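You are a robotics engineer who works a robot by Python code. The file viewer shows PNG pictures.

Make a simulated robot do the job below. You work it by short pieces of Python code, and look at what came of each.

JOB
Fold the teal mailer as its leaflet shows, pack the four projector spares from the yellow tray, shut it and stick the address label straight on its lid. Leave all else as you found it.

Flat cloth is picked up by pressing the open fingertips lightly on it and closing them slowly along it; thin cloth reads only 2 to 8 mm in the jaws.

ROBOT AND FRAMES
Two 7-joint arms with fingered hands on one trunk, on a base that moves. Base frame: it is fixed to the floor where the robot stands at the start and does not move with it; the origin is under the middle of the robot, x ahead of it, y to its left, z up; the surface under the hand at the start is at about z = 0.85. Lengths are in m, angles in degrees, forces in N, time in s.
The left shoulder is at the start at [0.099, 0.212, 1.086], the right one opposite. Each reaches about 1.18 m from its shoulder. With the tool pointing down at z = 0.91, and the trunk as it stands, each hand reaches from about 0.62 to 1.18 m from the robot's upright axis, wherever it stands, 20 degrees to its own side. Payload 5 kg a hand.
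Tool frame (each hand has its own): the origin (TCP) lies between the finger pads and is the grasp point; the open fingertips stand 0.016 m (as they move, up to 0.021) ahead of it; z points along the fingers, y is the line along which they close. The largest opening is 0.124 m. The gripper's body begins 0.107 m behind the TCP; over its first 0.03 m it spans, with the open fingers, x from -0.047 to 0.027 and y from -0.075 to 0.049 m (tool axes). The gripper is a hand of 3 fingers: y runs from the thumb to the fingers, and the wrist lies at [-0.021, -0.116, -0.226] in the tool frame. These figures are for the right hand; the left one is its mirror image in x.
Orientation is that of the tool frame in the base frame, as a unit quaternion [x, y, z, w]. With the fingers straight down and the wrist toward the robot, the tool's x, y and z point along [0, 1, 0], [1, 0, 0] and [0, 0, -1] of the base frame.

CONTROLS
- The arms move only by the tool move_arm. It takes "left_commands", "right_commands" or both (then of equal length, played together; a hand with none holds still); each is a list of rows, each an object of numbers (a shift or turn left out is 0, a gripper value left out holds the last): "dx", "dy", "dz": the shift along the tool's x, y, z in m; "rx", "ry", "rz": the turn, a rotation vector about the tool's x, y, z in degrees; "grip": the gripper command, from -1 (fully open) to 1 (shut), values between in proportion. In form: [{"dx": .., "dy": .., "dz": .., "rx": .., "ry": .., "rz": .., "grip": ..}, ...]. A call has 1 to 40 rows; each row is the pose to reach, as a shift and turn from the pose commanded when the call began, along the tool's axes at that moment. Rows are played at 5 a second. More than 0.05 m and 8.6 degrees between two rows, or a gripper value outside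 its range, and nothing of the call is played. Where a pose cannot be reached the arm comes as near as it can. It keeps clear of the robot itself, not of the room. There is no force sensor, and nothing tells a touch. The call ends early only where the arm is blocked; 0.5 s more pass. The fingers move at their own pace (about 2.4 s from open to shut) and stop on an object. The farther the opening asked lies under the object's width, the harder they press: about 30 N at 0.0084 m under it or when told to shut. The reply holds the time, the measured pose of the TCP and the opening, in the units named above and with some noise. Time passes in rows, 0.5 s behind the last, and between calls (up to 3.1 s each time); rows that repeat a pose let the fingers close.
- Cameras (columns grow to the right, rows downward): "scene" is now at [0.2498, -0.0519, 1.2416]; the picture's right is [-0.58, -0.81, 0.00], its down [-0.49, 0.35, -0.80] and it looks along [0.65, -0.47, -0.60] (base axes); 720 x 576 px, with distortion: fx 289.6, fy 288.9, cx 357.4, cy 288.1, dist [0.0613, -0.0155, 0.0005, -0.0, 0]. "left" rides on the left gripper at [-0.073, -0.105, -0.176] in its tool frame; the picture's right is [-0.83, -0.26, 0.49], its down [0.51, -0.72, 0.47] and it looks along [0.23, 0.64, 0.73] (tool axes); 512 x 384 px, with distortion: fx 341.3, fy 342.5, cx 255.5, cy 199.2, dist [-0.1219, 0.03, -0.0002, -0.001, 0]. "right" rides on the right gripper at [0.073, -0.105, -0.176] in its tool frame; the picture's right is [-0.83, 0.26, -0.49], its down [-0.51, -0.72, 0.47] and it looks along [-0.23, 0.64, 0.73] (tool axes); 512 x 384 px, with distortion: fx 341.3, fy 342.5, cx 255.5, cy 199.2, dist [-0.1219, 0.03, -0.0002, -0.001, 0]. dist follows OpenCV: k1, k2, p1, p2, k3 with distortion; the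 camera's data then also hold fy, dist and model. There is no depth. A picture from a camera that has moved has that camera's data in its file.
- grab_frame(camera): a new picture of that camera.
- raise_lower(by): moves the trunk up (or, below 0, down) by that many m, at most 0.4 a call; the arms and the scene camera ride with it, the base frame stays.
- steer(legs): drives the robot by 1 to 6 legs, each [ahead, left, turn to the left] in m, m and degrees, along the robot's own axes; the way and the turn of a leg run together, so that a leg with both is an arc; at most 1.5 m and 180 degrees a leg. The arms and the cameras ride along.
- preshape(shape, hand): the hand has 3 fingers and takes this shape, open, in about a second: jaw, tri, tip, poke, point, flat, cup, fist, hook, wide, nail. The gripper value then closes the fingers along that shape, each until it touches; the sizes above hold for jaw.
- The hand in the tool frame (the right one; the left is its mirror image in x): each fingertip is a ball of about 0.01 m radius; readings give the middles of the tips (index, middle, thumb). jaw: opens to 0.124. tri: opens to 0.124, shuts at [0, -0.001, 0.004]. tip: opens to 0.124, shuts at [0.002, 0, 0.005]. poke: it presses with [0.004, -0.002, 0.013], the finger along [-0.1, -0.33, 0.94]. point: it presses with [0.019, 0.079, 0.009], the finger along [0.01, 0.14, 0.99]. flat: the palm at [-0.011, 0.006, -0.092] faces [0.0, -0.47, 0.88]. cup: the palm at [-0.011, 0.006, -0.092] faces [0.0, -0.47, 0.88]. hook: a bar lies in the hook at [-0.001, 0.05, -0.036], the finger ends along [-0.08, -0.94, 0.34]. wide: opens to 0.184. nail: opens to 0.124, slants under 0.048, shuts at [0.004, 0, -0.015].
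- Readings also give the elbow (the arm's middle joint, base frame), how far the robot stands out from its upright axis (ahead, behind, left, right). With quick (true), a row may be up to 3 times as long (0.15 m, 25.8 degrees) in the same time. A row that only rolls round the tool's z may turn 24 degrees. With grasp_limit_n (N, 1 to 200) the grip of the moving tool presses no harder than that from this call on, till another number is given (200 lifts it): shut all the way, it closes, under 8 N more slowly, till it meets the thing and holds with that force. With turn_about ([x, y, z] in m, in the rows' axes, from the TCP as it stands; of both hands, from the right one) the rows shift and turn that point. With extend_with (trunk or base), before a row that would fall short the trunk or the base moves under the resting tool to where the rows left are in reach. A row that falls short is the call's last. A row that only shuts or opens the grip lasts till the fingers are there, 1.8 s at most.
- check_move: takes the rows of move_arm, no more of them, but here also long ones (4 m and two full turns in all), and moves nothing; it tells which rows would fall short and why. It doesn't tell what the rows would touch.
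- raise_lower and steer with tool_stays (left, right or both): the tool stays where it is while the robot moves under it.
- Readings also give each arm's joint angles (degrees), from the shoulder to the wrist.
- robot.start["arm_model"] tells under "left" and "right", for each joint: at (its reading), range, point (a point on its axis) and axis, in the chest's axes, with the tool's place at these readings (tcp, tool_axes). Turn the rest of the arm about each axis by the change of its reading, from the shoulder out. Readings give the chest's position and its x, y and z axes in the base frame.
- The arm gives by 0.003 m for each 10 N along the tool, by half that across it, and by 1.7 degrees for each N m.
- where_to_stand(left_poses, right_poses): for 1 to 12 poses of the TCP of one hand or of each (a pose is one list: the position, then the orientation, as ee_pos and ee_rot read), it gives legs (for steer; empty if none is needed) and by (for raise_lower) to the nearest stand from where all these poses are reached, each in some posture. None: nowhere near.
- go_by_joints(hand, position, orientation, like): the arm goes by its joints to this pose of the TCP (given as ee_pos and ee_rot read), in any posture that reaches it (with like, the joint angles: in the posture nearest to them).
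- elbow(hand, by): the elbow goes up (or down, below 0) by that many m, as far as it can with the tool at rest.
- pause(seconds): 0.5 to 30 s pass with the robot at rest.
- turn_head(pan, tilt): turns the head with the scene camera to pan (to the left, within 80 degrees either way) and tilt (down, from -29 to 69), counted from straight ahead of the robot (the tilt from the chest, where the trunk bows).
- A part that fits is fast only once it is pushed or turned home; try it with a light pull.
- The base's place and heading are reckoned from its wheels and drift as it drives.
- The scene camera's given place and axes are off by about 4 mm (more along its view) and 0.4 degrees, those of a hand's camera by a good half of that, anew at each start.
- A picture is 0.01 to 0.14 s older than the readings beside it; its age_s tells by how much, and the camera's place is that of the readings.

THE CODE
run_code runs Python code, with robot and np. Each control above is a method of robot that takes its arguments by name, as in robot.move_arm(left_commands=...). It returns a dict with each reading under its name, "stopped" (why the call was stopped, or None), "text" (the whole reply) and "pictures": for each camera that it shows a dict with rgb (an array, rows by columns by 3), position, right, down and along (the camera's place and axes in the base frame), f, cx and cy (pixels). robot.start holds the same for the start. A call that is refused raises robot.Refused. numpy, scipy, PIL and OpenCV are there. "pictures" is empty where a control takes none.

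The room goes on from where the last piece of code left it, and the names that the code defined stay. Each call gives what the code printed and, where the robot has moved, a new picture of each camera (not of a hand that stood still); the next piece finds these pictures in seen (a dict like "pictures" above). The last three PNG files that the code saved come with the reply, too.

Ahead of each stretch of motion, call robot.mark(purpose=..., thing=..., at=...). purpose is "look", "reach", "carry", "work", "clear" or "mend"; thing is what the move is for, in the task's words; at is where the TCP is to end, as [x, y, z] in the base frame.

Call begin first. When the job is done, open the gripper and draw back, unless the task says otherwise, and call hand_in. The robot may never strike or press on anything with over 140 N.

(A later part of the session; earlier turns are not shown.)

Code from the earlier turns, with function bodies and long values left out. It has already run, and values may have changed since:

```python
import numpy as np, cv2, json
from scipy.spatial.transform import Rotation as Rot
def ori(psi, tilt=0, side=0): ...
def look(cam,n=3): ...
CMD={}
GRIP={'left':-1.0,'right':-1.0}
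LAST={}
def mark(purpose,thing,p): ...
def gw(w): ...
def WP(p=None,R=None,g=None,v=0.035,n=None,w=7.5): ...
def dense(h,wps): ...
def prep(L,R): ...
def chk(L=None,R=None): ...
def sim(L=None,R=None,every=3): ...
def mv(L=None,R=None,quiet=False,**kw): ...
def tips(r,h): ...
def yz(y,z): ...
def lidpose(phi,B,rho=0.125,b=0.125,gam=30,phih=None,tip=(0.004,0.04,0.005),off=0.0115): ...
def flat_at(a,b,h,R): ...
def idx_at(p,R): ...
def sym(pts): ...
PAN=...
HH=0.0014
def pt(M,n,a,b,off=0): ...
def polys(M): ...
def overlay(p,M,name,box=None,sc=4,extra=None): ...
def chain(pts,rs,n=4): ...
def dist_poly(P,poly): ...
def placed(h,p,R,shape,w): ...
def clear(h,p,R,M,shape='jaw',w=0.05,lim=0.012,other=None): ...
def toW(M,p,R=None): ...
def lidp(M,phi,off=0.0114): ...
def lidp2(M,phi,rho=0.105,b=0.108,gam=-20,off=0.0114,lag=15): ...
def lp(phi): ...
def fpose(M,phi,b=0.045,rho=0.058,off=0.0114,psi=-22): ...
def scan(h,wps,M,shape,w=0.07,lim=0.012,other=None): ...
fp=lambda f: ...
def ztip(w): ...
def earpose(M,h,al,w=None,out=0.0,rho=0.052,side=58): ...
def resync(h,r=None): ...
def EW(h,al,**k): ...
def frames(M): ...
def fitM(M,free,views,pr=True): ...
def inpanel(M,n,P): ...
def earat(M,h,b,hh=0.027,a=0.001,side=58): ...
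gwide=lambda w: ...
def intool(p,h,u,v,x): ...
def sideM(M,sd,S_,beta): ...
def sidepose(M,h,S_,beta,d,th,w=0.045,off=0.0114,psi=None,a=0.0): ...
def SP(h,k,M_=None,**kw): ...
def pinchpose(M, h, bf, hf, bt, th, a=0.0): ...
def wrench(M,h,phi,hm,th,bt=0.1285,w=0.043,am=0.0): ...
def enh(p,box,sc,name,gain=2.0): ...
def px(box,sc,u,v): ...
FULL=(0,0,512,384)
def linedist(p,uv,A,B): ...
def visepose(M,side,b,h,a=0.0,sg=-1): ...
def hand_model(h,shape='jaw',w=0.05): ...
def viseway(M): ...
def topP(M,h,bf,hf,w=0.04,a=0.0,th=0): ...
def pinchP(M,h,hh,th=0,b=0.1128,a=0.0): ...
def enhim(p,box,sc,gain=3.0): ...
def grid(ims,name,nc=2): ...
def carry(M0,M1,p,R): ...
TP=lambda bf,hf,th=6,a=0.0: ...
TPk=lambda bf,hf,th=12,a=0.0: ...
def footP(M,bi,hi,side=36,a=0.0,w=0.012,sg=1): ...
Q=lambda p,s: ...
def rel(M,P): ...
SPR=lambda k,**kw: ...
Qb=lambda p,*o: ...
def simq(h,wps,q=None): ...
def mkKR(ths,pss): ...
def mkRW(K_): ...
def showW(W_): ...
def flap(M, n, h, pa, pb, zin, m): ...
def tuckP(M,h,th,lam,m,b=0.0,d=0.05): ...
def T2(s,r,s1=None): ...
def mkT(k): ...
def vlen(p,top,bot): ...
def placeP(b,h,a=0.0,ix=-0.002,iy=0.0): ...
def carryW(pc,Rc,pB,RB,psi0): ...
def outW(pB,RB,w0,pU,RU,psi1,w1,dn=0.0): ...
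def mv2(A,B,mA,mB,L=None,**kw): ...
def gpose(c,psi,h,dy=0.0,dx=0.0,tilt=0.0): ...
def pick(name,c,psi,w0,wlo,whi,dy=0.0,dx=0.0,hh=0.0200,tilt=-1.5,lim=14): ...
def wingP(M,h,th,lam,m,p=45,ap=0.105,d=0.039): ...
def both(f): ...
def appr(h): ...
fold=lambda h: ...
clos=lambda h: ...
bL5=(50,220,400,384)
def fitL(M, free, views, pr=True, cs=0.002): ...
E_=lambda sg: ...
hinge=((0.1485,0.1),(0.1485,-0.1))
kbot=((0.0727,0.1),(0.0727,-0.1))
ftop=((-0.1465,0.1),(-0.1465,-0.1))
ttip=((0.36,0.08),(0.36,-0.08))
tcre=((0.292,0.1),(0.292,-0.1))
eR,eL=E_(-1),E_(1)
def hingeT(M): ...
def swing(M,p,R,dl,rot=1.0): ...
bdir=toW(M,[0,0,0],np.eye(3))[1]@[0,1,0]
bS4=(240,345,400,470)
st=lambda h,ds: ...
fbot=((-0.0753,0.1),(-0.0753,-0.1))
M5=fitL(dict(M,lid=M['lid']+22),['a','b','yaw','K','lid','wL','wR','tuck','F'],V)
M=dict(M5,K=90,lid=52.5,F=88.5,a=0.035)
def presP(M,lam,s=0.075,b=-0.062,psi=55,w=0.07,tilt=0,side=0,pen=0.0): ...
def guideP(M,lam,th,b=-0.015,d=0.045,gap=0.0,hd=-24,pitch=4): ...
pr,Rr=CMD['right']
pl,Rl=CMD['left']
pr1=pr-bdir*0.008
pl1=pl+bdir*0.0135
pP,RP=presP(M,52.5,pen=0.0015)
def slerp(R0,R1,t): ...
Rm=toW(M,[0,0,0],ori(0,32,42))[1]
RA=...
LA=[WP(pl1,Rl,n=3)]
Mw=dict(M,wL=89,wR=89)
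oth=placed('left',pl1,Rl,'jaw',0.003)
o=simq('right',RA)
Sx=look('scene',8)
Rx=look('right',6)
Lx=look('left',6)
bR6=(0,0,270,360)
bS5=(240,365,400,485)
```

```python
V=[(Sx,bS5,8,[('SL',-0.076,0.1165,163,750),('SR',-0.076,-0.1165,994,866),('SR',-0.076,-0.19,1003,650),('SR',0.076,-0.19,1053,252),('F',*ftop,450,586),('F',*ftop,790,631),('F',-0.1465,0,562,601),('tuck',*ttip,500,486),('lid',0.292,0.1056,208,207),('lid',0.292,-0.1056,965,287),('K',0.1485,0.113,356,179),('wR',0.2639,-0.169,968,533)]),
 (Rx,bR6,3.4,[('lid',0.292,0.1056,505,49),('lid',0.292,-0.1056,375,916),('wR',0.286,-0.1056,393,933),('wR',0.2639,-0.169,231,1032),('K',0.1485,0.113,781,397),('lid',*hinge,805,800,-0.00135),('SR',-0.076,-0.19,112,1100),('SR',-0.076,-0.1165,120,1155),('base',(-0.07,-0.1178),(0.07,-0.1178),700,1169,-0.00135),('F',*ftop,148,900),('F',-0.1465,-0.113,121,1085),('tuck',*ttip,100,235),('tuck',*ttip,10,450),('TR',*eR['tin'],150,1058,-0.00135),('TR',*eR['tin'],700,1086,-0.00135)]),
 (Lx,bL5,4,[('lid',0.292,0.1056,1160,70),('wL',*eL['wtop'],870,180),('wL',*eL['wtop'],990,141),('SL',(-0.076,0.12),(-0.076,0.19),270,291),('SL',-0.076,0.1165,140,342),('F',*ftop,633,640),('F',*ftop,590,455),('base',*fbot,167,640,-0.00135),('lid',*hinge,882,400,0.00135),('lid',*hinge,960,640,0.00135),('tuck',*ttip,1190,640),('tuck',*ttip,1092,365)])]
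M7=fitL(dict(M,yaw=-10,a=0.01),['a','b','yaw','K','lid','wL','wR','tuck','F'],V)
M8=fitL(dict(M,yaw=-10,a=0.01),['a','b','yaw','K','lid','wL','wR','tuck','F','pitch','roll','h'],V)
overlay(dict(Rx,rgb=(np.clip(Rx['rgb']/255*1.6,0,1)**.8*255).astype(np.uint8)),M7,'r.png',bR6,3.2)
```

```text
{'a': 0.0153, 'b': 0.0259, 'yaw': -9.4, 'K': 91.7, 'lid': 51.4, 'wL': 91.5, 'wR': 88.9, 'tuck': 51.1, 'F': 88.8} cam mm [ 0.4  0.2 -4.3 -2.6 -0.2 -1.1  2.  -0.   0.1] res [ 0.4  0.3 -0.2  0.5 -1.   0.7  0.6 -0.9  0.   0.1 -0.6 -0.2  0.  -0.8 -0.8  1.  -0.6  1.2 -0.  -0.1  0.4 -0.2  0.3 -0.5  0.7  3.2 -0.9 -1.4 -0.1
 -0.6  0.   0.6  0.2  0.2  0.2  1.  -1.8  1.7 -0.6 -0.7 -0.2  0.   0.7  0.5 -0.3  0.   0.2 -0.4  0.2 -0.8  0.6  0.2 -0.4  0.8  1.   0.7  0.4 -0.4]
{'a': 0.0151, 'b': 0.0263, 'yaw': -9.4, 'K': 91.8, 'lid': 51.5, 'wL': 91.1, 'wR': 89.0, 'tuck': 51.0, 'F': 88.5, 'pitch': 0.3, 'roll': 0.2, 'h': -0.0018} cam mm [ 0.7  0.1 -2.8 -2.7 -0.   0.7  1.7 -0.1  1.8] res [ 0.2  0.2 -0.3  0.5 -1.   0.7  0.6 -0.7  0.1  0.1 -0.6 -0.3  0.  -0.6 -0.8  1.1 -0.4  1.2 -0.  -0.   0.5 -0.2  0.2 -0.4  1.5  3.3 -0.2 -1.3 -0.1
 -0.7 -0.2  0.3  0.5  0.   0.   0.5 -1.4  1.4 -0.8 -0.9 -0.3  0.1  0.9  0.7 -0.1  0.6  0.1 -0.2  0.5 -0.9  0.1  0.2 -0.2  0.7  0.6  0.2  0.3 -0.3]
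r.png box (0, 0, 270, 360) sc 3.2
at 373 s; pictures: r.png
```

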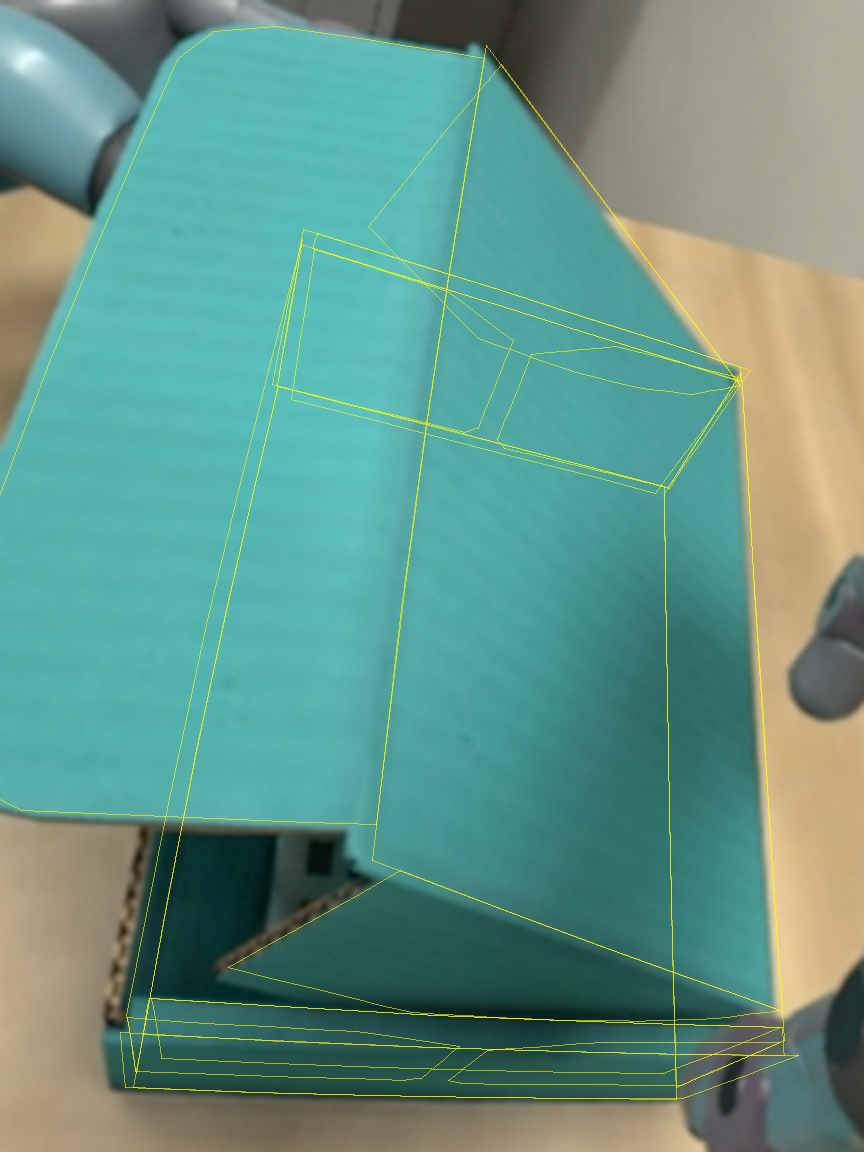

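```python
import inspect
M=M7
print(PAN)
print(HH)
S0=look('scene');Rr0=look('right');Ll0=look('left')
overlay(S0,M,'o_s.png',bS5,6);overlay(Rr0,M,'o_r.png',(0,0,512,384),2);overlay(Ll0,M,'o_l.png',(0,0,512,384),2)
```

```text
{'base': (None, None, None, [(-0.074, 0.1165), (0.074, 0.1165), (0.074, -0.1165), (-0.074, -0.1165)]), 'F': ('base', (-0.074, 0), (-1, 0), [(-0.074, 0.113), (-0.1465, 0.113), (-0.1465, -0.113), (-0.074, -0.113)]), 'K': ('base', (0.074, 0), (1, 0), [(0.074, 0.113), (0.1485, 0.113), (0.1485, -0.113), (0.074, -0.113)]), 'lid': ('K', (0.1485, 0), (1, 0), [(0.1485, 0.1056), (0.292, 0.1056), (0.292, -0.1056), (0.1485, -0.1056)]), 'tuck': ('lid', (0.292, 0), (1, 0), [(0.292, 0.1), (0.342, 0.1), (0.355, 0.094), (0.36, 0.081), (0.36, -0.081), (0.355, -0.094), (0.342, -0.1), (0.292, -0.1)]), 'eFL': ('F', (0, 0.113), (0, 1), [(-0.078, 0.113), (-0.078, 0.179), (-0.082, 0.183), (-0.1294, 0.183), (-0.1425, 0.158), (-0.1445, 0.113)]), 'eKL': ('K', (0, 0.113), (0, 1), [(0.078, 0.113), (0.078, 0.179), (0.082, 0.183), (0.1294, 0.183), (0.1435, 0.158), (0.146, 0.113)]), 'SL': ('base', (0, 0.1165), (0, 1), [(-0.076, 0.1165), (-0.076, 0.19), (0.076, 0.19), (0.076, 0.1165)]), 'TL': ('SL', (0, 0.19), (0, 1), [(-0.072, 0.19), (-0.072, 0.197), (0.072, 0.197), (0.072, 0.19)]), 'IL': ('TL', (0, 0.197), (0, 1), [(-0.0715, 0.197), (-0.0686, 0.2675), (0.0686, 0.2675), (0.0715, 0.197)]), 'wL': ('lid', (0, 0.1056), (0, 1), [(0.1498, 0.1056), (0.1545, 0.122), (0.167, 0.137), (0.1855, 0.152), (0.2125, 0.169), (0.2639, 0.169), (0.286, 0.1056)]), 'eFR': ('F', (0, -0.113), (0, -1), [(-0.078, -0.113), (-0.078, -0.179), (-0.082, -0.183), (-0.1294, -0.183), (-0.1425, -0.158), (-0.1445, -0.113)]), 'eKR': ('K', (0, -0.113), (0, -1), [(0.078, -0.113), (0.078, -0.179), (0.082, -0.183), (0.1294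, -0.183), (0.1435, -0.158), (0.146, -0.113)]), 'SR': ('base', (0, -0.1165), (0, -1), [(-0.076, -0.1165), (-0.076, -0.19), (0.076, -0.19), (0.076, -0.1165)]), 'TR': ('SR', (0, -0.19), (0, -1), [(-0.072, -0.19), (-0.072, -0.197), (0.072, -0.197), (0.072, -0.19)]), 'IR': ('TR', (0, -0.197), (0, -1), [(-0.0715, -0.197), (-0.0686, -0.2675), (0.0686, -0.2675), (0.0715, -0.197)]), 'wR': ('lid', (0, -0.1056), (0, -1), [(0.1498, -0.1056), (0.1545, -0.122), (0.167, -0.137), (0.1855, -0.152), (0.2125, -0.169), (0.2639, -0.169), (0.286, -0.1056)])}
0.0014
o_s.png box (240, 365, 400, 485) sc 6
o_r.png box (0, 0, 512, 384) sc 2
o_l.png box (0, 0, 512, 384) sc 2
at 373 s; pictures: o_s.png, o_r.png, o_l.png
```

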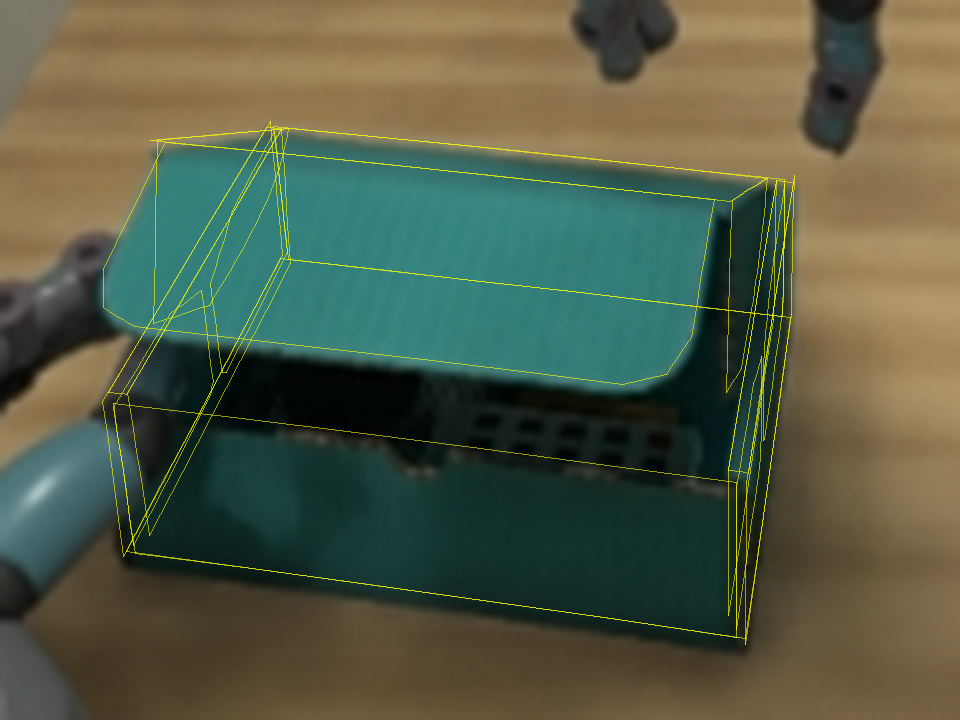

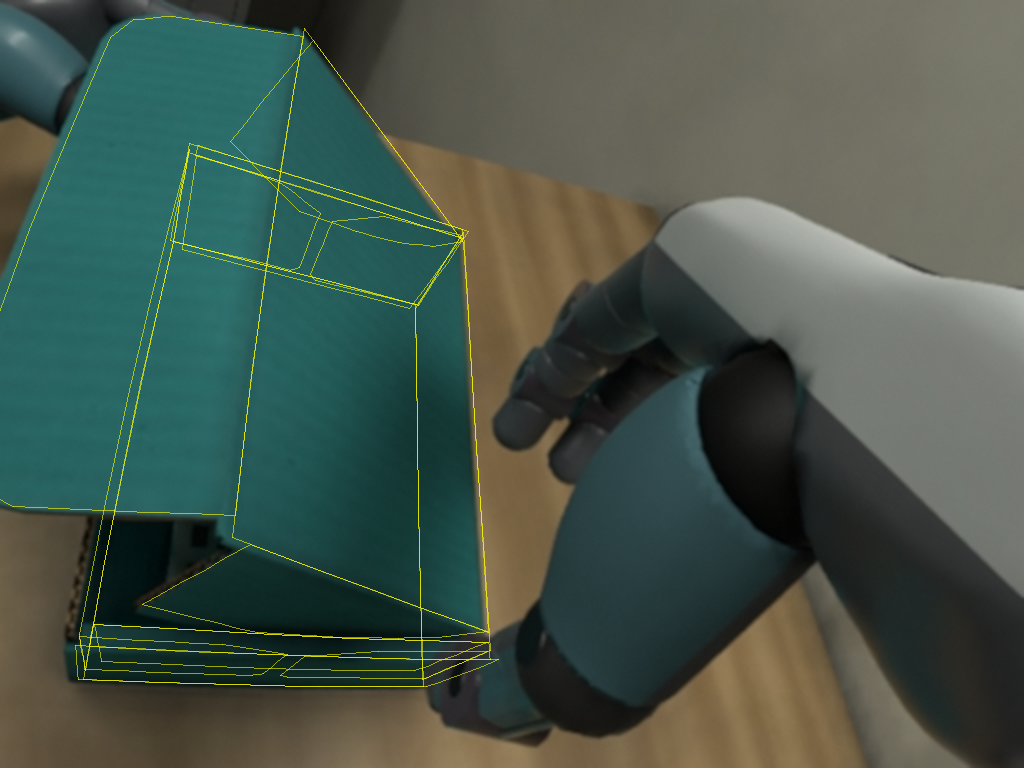

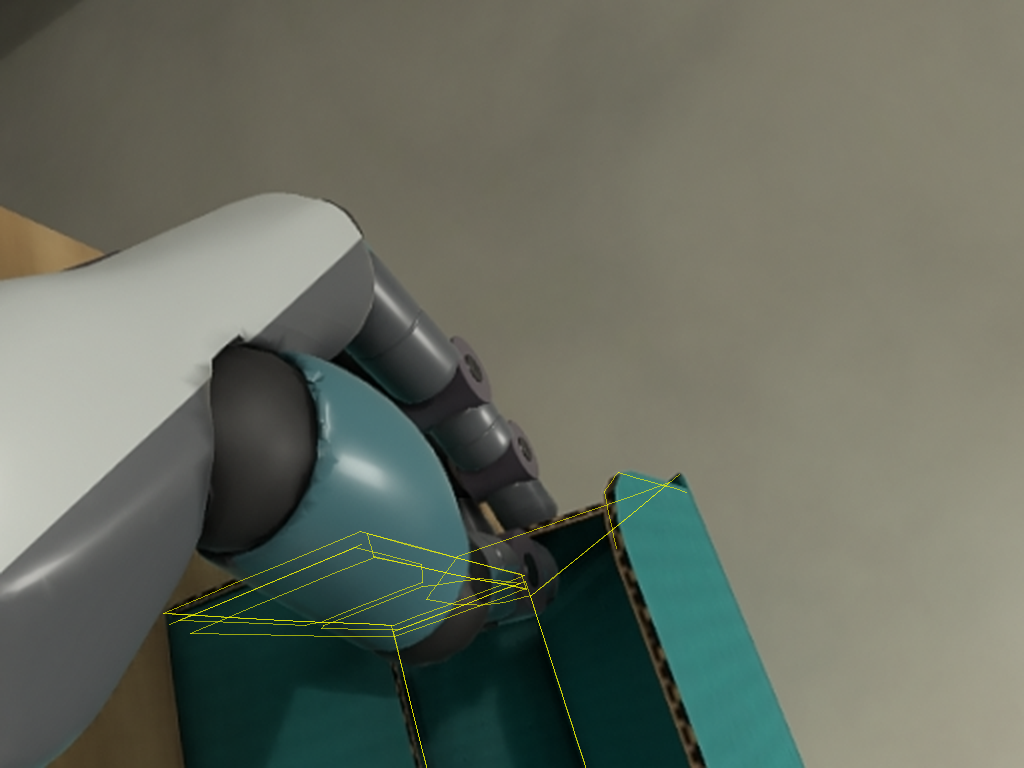

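```python
M=dict(M7,a=0.0135,K=90,lid=53.1)
print({k:LAST[k] for k in LAST if 'finger' in k or 'width' in k}, GRIP)
for h in ('left','right'):
    print(h,'CMD rel',rel(M,CMD[h][0]),'tips rel',rel(M,tips(LAST,h)))
    print(CMD[h][1].round(3))
for lam in (53.1,56,59,63,66,72,80,90):
    p,R=presP(M,lam,pen=0.0015)
    print(lam,rel(M,p),clear('right',p,R,dict(M,lid=lam,tuck=90 if lam>55 else 51),'jaw',0.07,0.012))
for lam,th in ((53.1,51),(54,65),(56,80),(58,95),(59,106),(63,104),(66,102)):
    p,R=guideP(M,lam,th)
    pr,Rr=presP(M,lam,pen=0.0015)
    print(lam,th,rel(M,p),clear('left',p,R,dict(M,lid=lam,tuck=th),'jaw',0.0,0.012,placed('right',pr,Rr,'jaw',0.07)), 'tip',rel(M,pt(dict(M,lid=lam,tuck=th),'tuck',0.36,0)))
```

```text
{'left_width': 0.0019, 'left_fingertips': [[-0.0092, 0.0065, 0.0032], [0.0147, 0.0087, 0.0053], [-0.001, -0.0121, 0.0028]], 'right_width': 0.0686, 'right_fingertips': [[0.0089, 0.044, 0.0052], [-0.015, 0.044, 0.0051], [0.0, -0.0457, 0.004]]} {'left': 1.0, 'right': 0.23913043478260865}
left CMD rel [-0.0434  0.1066  0.1039] tips rel [[-0.0388  0.1141  0.1134]
 [-0.0339  0.1134  0.0898]
 [-0.0432  0.0955  0.1064]]
[[ 0.083  0.417  0.905]
 [-0.113  0.906 -0.408]
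 [-0.99  -0.068  0.122]]
right CMD rel [ 0.0461 -0.0909  0.1494] tips rel [[ 0.0544 -0.0469  0.1447]
 [ 0.0764 -0.0562  0.1448]
 [ 0.0276 -0.1329  0.1461]]
[[-0.846  0.533 -0.   ]
 [ 0.533  0.846  0.   ]
 [-0.    -0.    -1.   ]]
53.1 [ 0.0015 -0.104   0.1338] [('index', 'lid', -1), ('middle', 'lid', 11)]
56 [-0.0011 -0.104   0.131 ] [('index', 'lid', -2), ('middle', 'lid', 10)]
59 [-0.0036 -0.104   0.128 ] [('index', 'lid', -1), ('middle', 'lid', 9)]
63 [-0.0068 -0.104   0.1238] [('index', 'lid', -2), ('middle', 'lid', 8)]
66 [-0.0089 -0.104   0.1204] [('index', 'lid', -1), ('middle', 'lid', 7)]
72 [-0.0127 -0.104   0.1135] [('index', 'lid', -1), ('middle', 'lid', 5)]
80 [-0.0166 -0.104   0.1037] [('index', 'lid', -2), ('middle', 'lid', 2)]
90 [-0.0194 -0.104   0.0908] [('index', 'lid', -1), ('middle', 'lid', -1)]
53.1 51 [-0.0953 -0.0235  0.1789] [('middle', 'tuck', 0)] tip [-0.1067  0.      0.1455]
54 65 [-0.0952 -0.0235  0.1651] [('middle', 'tuck', 1)] tip [-0.1016 -0.      0.1273]
56 80 [-0.0927 -0.0235  0.1483] [('middle', 'tuck', 1)] tip [-0.0922  0.      0.1072]
58 95 [-0.0866 -0.0235  0.1335] [('index', 'tuck', 11), ('middle', 'tuck', 1)] tip [-0.0786 -0.      0.0914]
59 106 [-0.0801 -0.0235  0.1257] [('index', 'tuck', 6), ('middle', 'tuck', 1)] tip [-0.0666 -0.      0.0841]
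63 104 [-0.0835 -0.0235  0.1162] [('index', 'tuck', 5), ('middle', 'tuck', 1)] tip [-0.0692 -0.      0.0748]
66 102 [-0.086  -0.0235  0.109 ] [('index', 'tuck', 4), ('middle', 'F', 8), ('middle', 'tuck', 1), ('thumb', 'tuck', 12)] tip [-0.0712 -0.      0.0678]
at 373 s; pictures: none, as the robot has not moved
```

```python
pP,RP=presP(M,53.1,pen=0.0015);pP0,_=presP(M,53.1,pen=-0.005)
Rw=[WP(pP0,RP,v=0.02),WP(pP,RP,v=0.004),WP(n=1)]
scan('right',Rw,M,'jaw',0.07,0.008);chk(R=Rw)
pg,Rg=guideP(M,53.1,51,gap=0.014)
RL0=CMD['left'][1]
Lw=[WP(g=gwide(0.028),n=3),WP(n=1),WP(toW(M,[-0.088,0.113,0.104]),RL0,v=0.018),
    WP(toW(M,[-0.135,0.105,0.122]),slerp(RL0,Rg,0.3),g=gwide(0.02)),WP(toW(M,[-0.142,0.05,0.172]),slerp(RL0,Rg,0.7),g=1.0),WP(toW(M,[-0.122,0.0,0.197]),Rg),WP(pg,Rg,v=0.02),WP(n=1)]
oth=placed('right',pP,RP,'jaw',0.07)
for i,(p,R,g) in enumerate(dense('left',Lw)):
    print(i,rel(M,p),round((1-g)*0.092,3),clear('left',p,R,M,'jaw',(1-g)*0.092,0.014,oth))
chk(L=Lw)
for q,e,el in simq('left',Lw)[::3]: print(q.round(),round(e,4),el.round(2))
```

```text
right 2 [('index', 'lid', 5)]
right 3 [('index', 'lid', 2)]
right 4 [('index', 'lid', -1)]
right 5 [('index', 'lid', -1)]
6 rows: every row is in reach
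right fingertips at the last pose, as now bent (base frame): [[0.74, -0.23, 0.979], [0.751, -0.252, 0.979], [0.663, -0.278, 0.98]]
0 [-0.0434  0.1066  0.1039] 0.009 [('index', 'wL', 4), ('middle', 'eFL', 6), ('middle', 'SL', 1), ('middle', 'TL', 1), ('middle', 'IL', 4), ('middle', 'wL', 2), ('thumb', 'wL', 2)]
1 [-0.0434  0.1066  0.1039] 0.019 [('index', 'wL', 9), ('middle', 'eFL', 8), ('middle', 'SL', 2), ('middle', 'TL', 2), ('middle', 'IL', 6), ('middle', 'wL', 7), ('thumb', 'wL', 6)]
2 [-0.0434  0.1066  0.1039] 0.028 [('index', 'wL', 13), ('middle', 'eFL', 10), ('middle', 'SL', 5), ('middle', 'TL', 5), ('middle', 'IL', 10), ('middle', 'wL', 11), ('thumb', 'wL', 10)]
3 [-0.0434  0.1066  0.1039] 0.028 [('index', 'wL', 13), ('middle', 'eFL', 10), ('middle', 'SL', 5), ('middle', 'TL', 5), ('middle', 'IL', 10), ('middle', 'wL', 11), ('thumb', 'wL', 10)]
4 [-0.0583  0.1087  0.1039] 0.028 [('middle', 'eFL', 11), ('middle', 'SL', 6), ('middle', 'TL', 6), ('middle', 'IL', 12), ('middle', 'wL', 14), ('thumb', 'wL', 10)]
5 [-0.0731  0.1109  0.104 ] 0.028 [('middle', 'eFL', 12), ('middle', 'SL', 8), ('middle', 'TL', 8), ('middle', 'IL', 13)]
6 [-0.088  0.113  0.104] 0.028 [('middle', 'F', 13), ('middle', 'eFL', 14), ('middle', 'SL', 9), ('middle', 'TL', 10)]
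7 [-0.1115  0.109   0.113 ] 0.024 []
8 [-0.135  0.105  0.122] 0.02 []
9 [-0.1373  0.0867  0.1387] 0.013 []
10 [-0.1397  0.0683  0.1553] 0.007 [('middle', 'tuck', 13)]
11 [-0.142  0.05   0.172] 0.0 []
12 [-0.132   0.025   0.1845] 0.0 []
13 [-0.122  0.     0.197] 0.0 []
14 [-0.1103 -0.0117  0.1947] 0.0 []
15 [-0.0987 -0.0235  0.1924] 0.0 []
16 [-0.0987 -0.0235  0.1924] 0.0 []
17 rows: every row is in reach
left fingertips at the last pose, as now bent (base frame): [[0.663, -0.139, 1.051], [0.664, -0.137, 1.027], [0.647, -0.149, 1.043]]
[ 25.  13. -12. 119. -48. -37. 151.] 0.0 [-0.66  0.25 -0.08]
[ 25.  13. -12. 119. -48. -37. 151.] 0.0 [-0.66  0.25 -0.08]
[ 19.  15. -11. 124. -48. -36. 152.] 0.0 [-0.71  0.26 -0.08]
[ 17.  22. -14. 135. -40. -44. 144.] 0.0 [-0.73  0.32 -0.06]
[ 24.  23. -22. 140. -33. -56. 132.] 0.0 [-0.67  0.32 -0.06]
[ 31.  18. -27. 137. -33. -60. 128.] 0.0 [-0.62  0.28 -0.07]
at 373 s; pictures: scene
```

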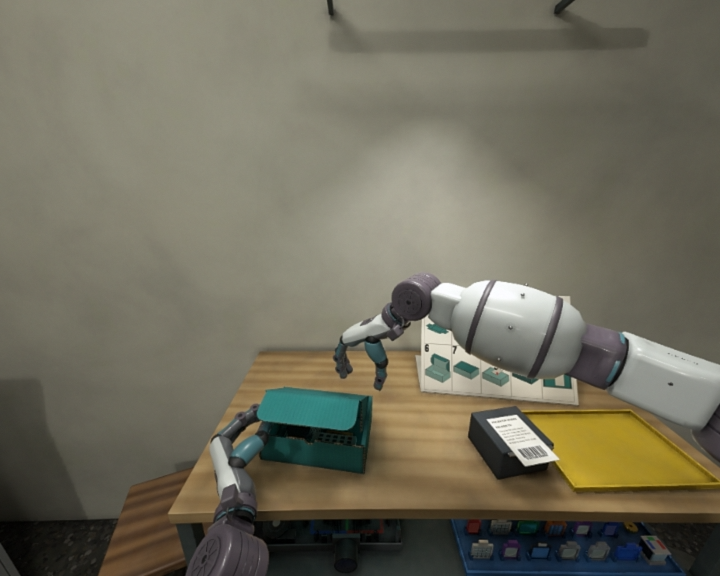

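```python
mark('reach','mailer lid (hold it down with the right index)',pP)
r=mv(R=Rw)
Rr0=look('right');overlay(Rr0,M,'o_r.png',(0,0,512,384),2)
```

```text
t 374.5 stopped None
  left [-0.0115  0.1385  0.1051] err mm [0.4 0.3 1.2] deg [ 0.2 -0.1  0. ] w 0.0018 q [25, 13, -12, 119, -48, -37, 151] elb [-0.66  0.25 -0.08]
  right [-0.0028 -0.0785  0.1345] err mm [-0.8 -1.5  0.7] deg [ 0.1 -0.1 -0.2] w 0.0686 q [107, 40, -81, 104, 71, -60, 21] elb [-0.3  -0.55  0.33]
o_r.png box (0, 0, 512, 384) sc 2
at 375 s; pictures: scene, right, o_r.png
```

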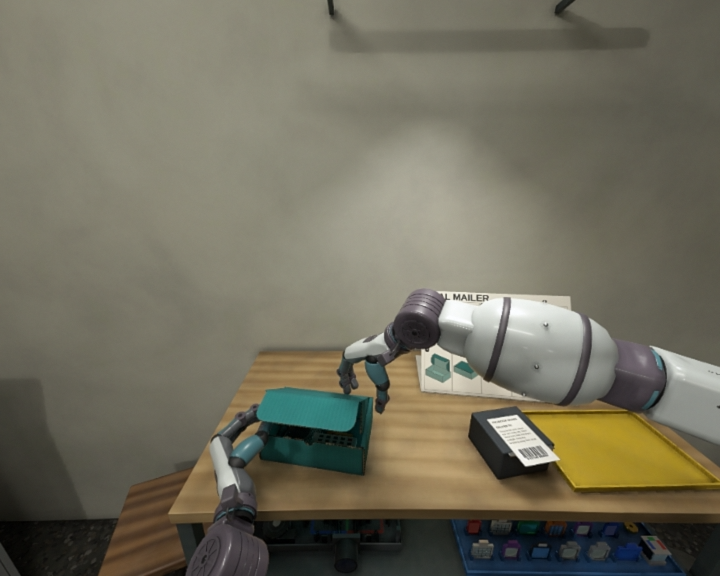

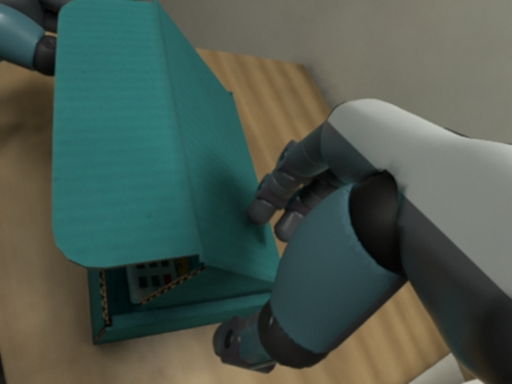

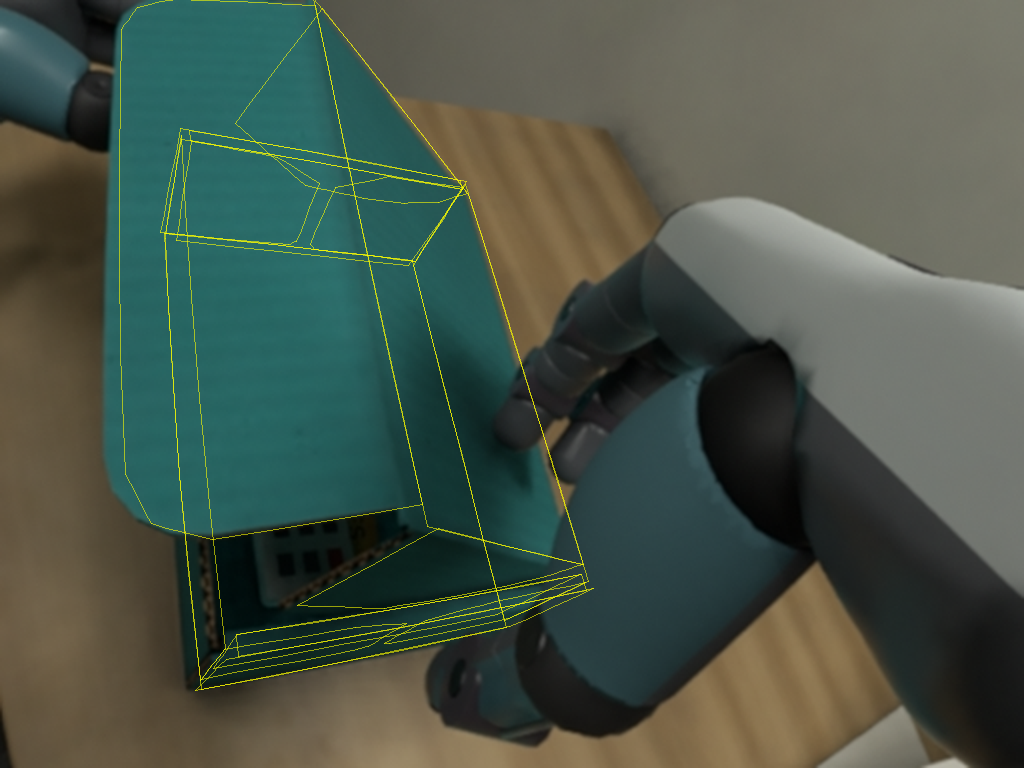

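```python
print(hinge,ftop,fbot,kbot,ttip,tcre,eR)
Rr0=look('right',4);S0=look('scene',4);Ll0=look('left',4)
enh(Rr0,(0,0,400,384),3,'e_r.png',1.6);enh(S0,bS5,6,'e_s.png',1.6);print(bS5,bL5);enh(Ll0,(60,200,420,384),3,'e_l.png',1.8)
```

```text
((0.1485, 0.1), (0.1485, -0.1)) ((-0.1465, 0.1), (-0.1465, -0.1)) ((-0.0753, 0.1), (-0.0753, -0.1)) ((0.0727, 0.1), (0.0727, -0.1)) ((0.36, 0.08), (0.36, -0.08)) ((0.292, 0.1), (0.292, -0.1)) {'wtop': ((0.286, -0.1056), (0.2639, -0.169)), 'tin': ((-0.07, -0.1985), (0.07, -0.1985)), 'tout': ((-0.07, -0.1885), (0.07, -0.1885))}
(240, 365, 400, 485) (50, 220, 400, 384)
at 375 s; pictures: e_r.png, e_s.png, e_l.png
```

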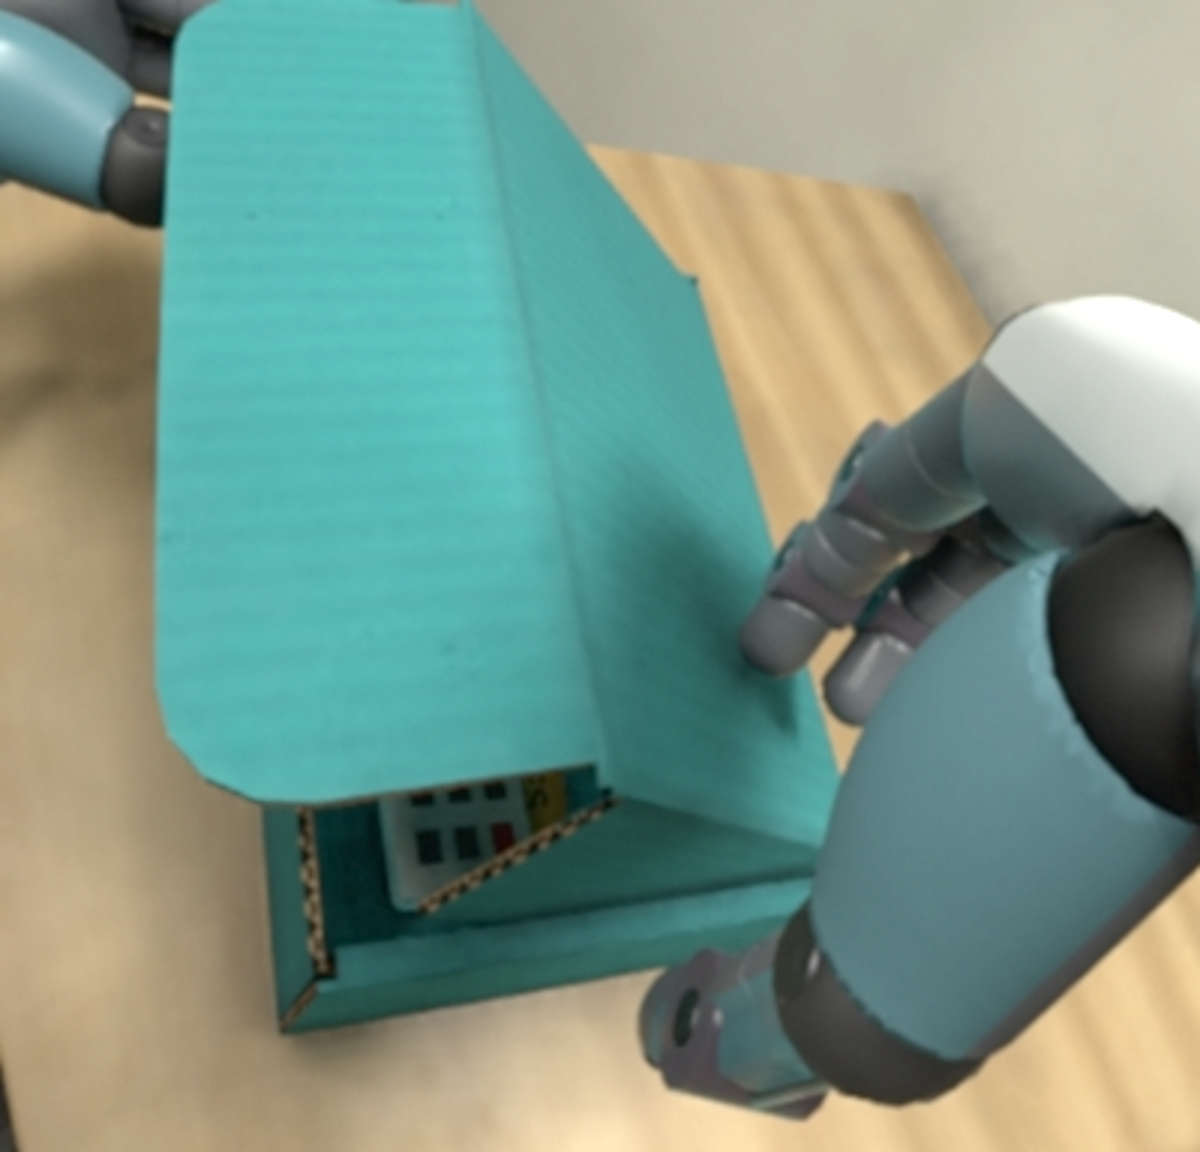

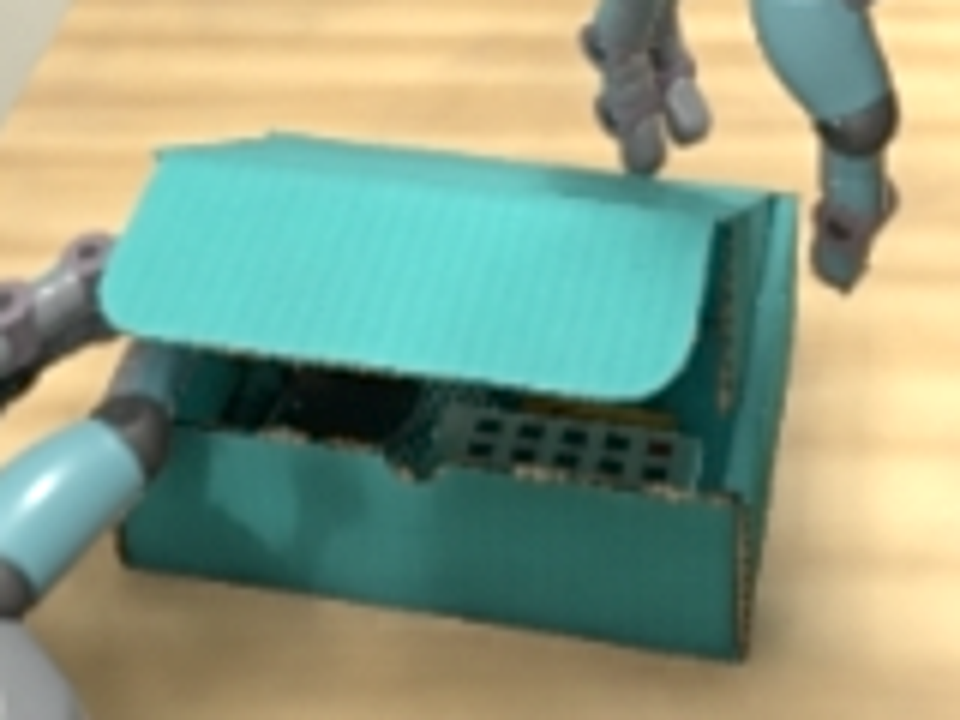

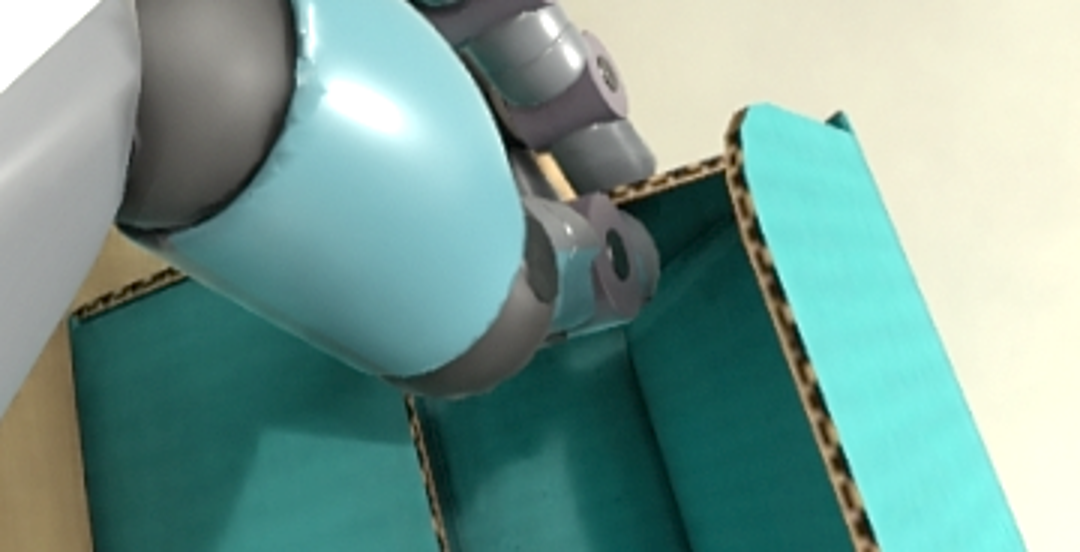

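```python
oR=[('F',-0.1465,-0.113,325,972),('F',*ftop,305,815),('F',*fbot,264,815),('F',*fbot,279,1020),('tuck',*ttip,172,70,-0.0014),('tuck',*ttip,157,660,0),('lid',0.286,-0.1056,612,797),('wR',0.2639,-0.169,422,910),('lid',*hinge,700,290,-0.0014),('lid',*hinge,770,540,-0.0014),('tuck',0.292,-0.1,597,764)]
oS=[('F',*ftop,280,436),('F',*ftop,620,479),('F',-0.1465,-0.113,738,497),('F',*fbot,140,570),('F',*fbot,720,658),('tuck',*ttip,200,347),('tuck',*ttip,600,398),('lid',0.292,0.1056,155,153),('lid',0.292,-0.1056,728,220),('K',0.1485,-0.113,785,196),('K',0.1485,0.113,272,134)]
oL=[('F',*fbot,74,325),('F',*fbot,92,540),('F',*ftop,412,405),('F',*ftop,440,540),('tuck',*ttip,760,260),('tuck',*ttip,860,530),('lid',0.292,0.1056,843,116),('tuck',*tcre,900,240,-0.0014),('tuck',*tcre,1015,520,-0.0014)]
M8=fitL(M,['a','b','yaw','lid','tuck','F','wR'],[(Rr0,(0,0,400,384),3,oR),(S0,bS5,6,oS),(Ll0,(60,200,420,384),3,oL)])
ti=tips(LAST,'right');T=frames(M8)['lid'];print(((ti-T[1])@T[0]).round(4))
```

```text
{'a': 0.01, 'b': 0.0259, 'yaw': -10.4, 'lid': 53.4, 'tuck': 50.7, 'F': 90.6, 'wR': 88.9} cam mm [ 1.1  0.8 -4.  -0.2  0.4 -2.1 -0.9 -1.2 -0.1] res [-0.3 -0.7  1.3  0.2  0.6 -0.4 -0.6  3.   0.8 -1.2  0.1 -0.8  0.1 -0.1 -0.3  0.3 -0.5 -0.6  0.6  0.6  0.1 -0.  -0.5 -0.8 -0.4  0.2 -0.1  0.7 -0.5
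  1.  -0.2 -0.3  1.4 -1.   0.2  0.1 -0.2 -0.6  0.2  0.4  0.6]
[[ 0.2208 -0.0636 -0.013 ]
 [ 0.205  -0.077  -0.0248]
 [ 0.256  -0.1427  0.012 ]]
at 375 s; pictures: none, as the robot has not moved
```

```python
M=dict(M8,F=90,tuck=51)
pg,Rg=guideP(M,53.0,51,gap=0.014)
Lw=[WP(g=gwide(0.028),n=3),WP(n=1),WP(toW(M,[-0.086,0.113,0.105]),RL0,v=0.018),
    WP(toW(M,[-0.135,0.105,0.122]),slerp(RL0,Rg,0.3),g=gwide(0.02)),WP(toW(M,[-0.143,0.05,0.175]),slerp(RL0,Rg,0.7),g=1.0),WP(toW(M,[-0.122,0.0,0.198]),Rg),WP(pg,Rg,v=0.02),WP(n=1)]
scan('left',Lw[2:],M,'jaw',0.028,0.005)
mark('reach','tuck flap (let go of the wing, come over the tuck)',pg)
r=mv(L=Lw)
Rr0=look('right');overlay(Rr0,M,'o_r.png',(0,0,512,384),2);S0=look('scene');overlay(S0,M,'o_s.png',bS5,6)
```

```text
t 379.8 stopped None
  left [-0.0923  0.0202  0.1918] err mm [-1.1 -0.4 -0.9] deg [ 0.2 -0.1 -0. ] w 0.0002 q [30, 18, -26, 137, -32, -59, 126] elb [-0.62  0.28 -0.07]
  right [-0.0027 -0.0781  0.1349] err mm [-0.7 -1.1  1.1] deg [ 0.2 -0.2 -0.2] w 0.0689 q [107, 40, -81, 104, 71, -60, 21] elb [-0.3  -0.55  0.33]
o_r.png box (0, 0, 512, 384) sc 2
o_s.png box (240, 365, 400, 485) sc 6
at 380 s; pictures: scene, left, o_r.png, o_s.png
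```

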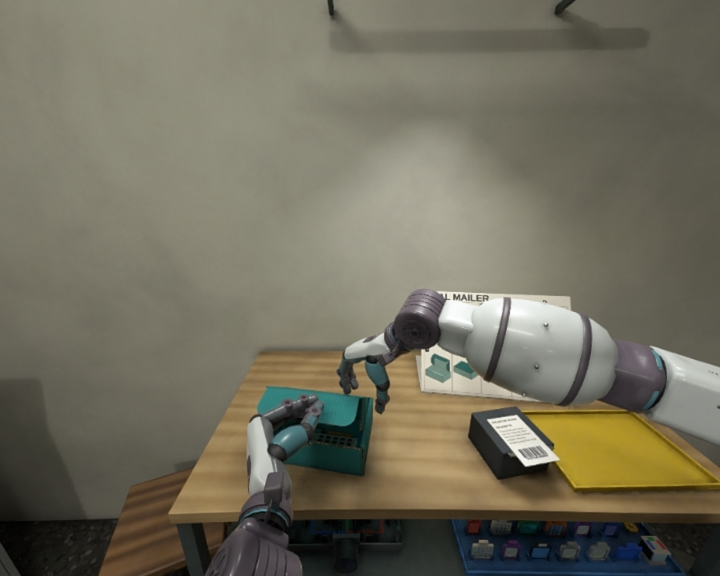

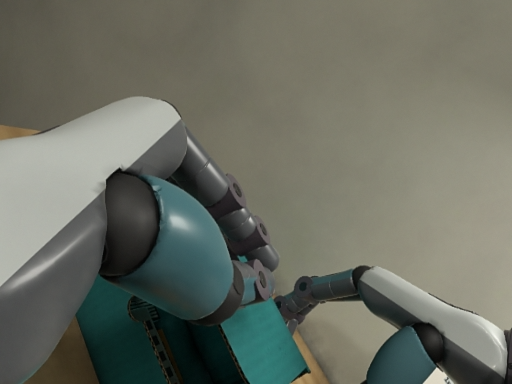

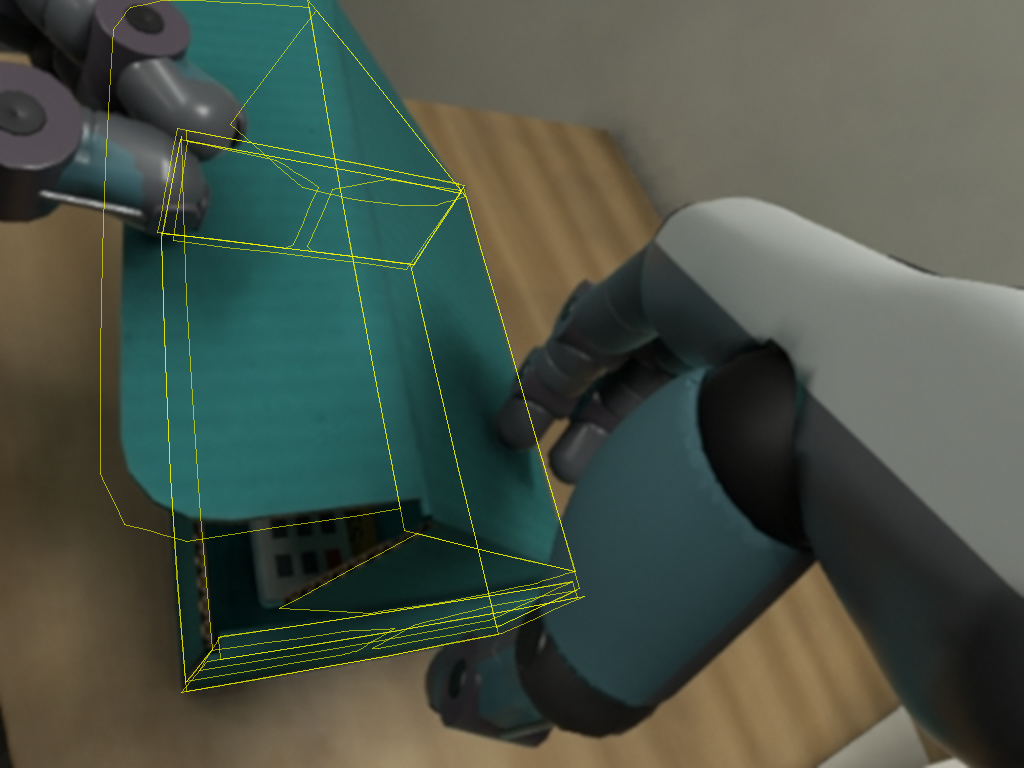

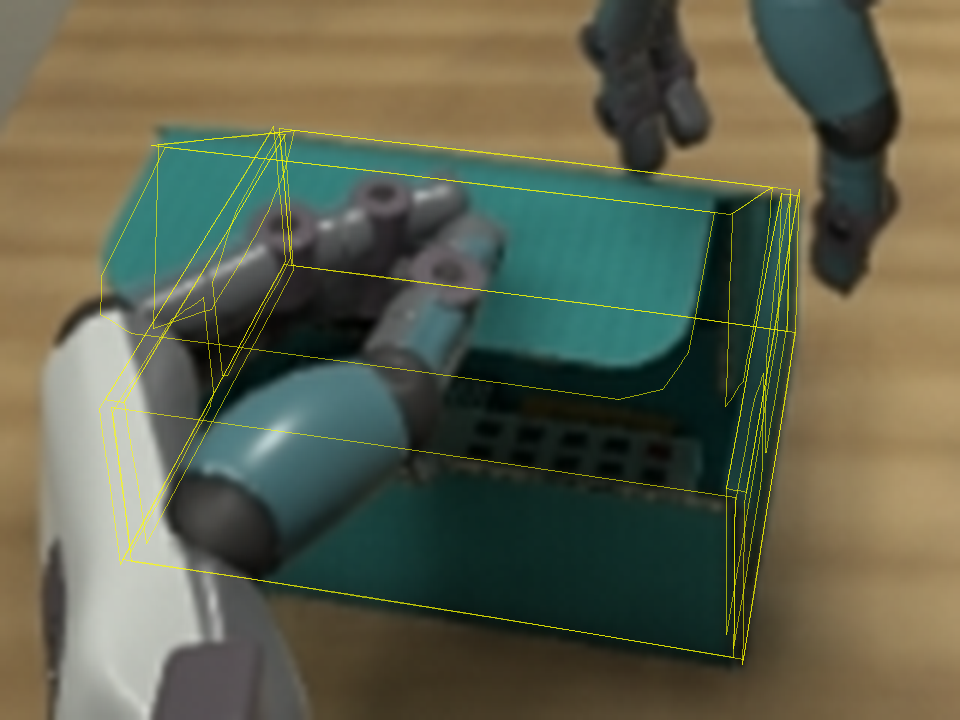

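```python
Ll0=look('left',4)
enh(Rr0,(0,0,400,384),3,'e_r.png',1.6);enh(S0,bS5,6,'e_s.png',1.6);enh(Ll0,(60,200,420,384),3,'e_l.png',1.8)
```

```text
at 380 s; pictures: e_r.png, e_s.png, e_l.png
```

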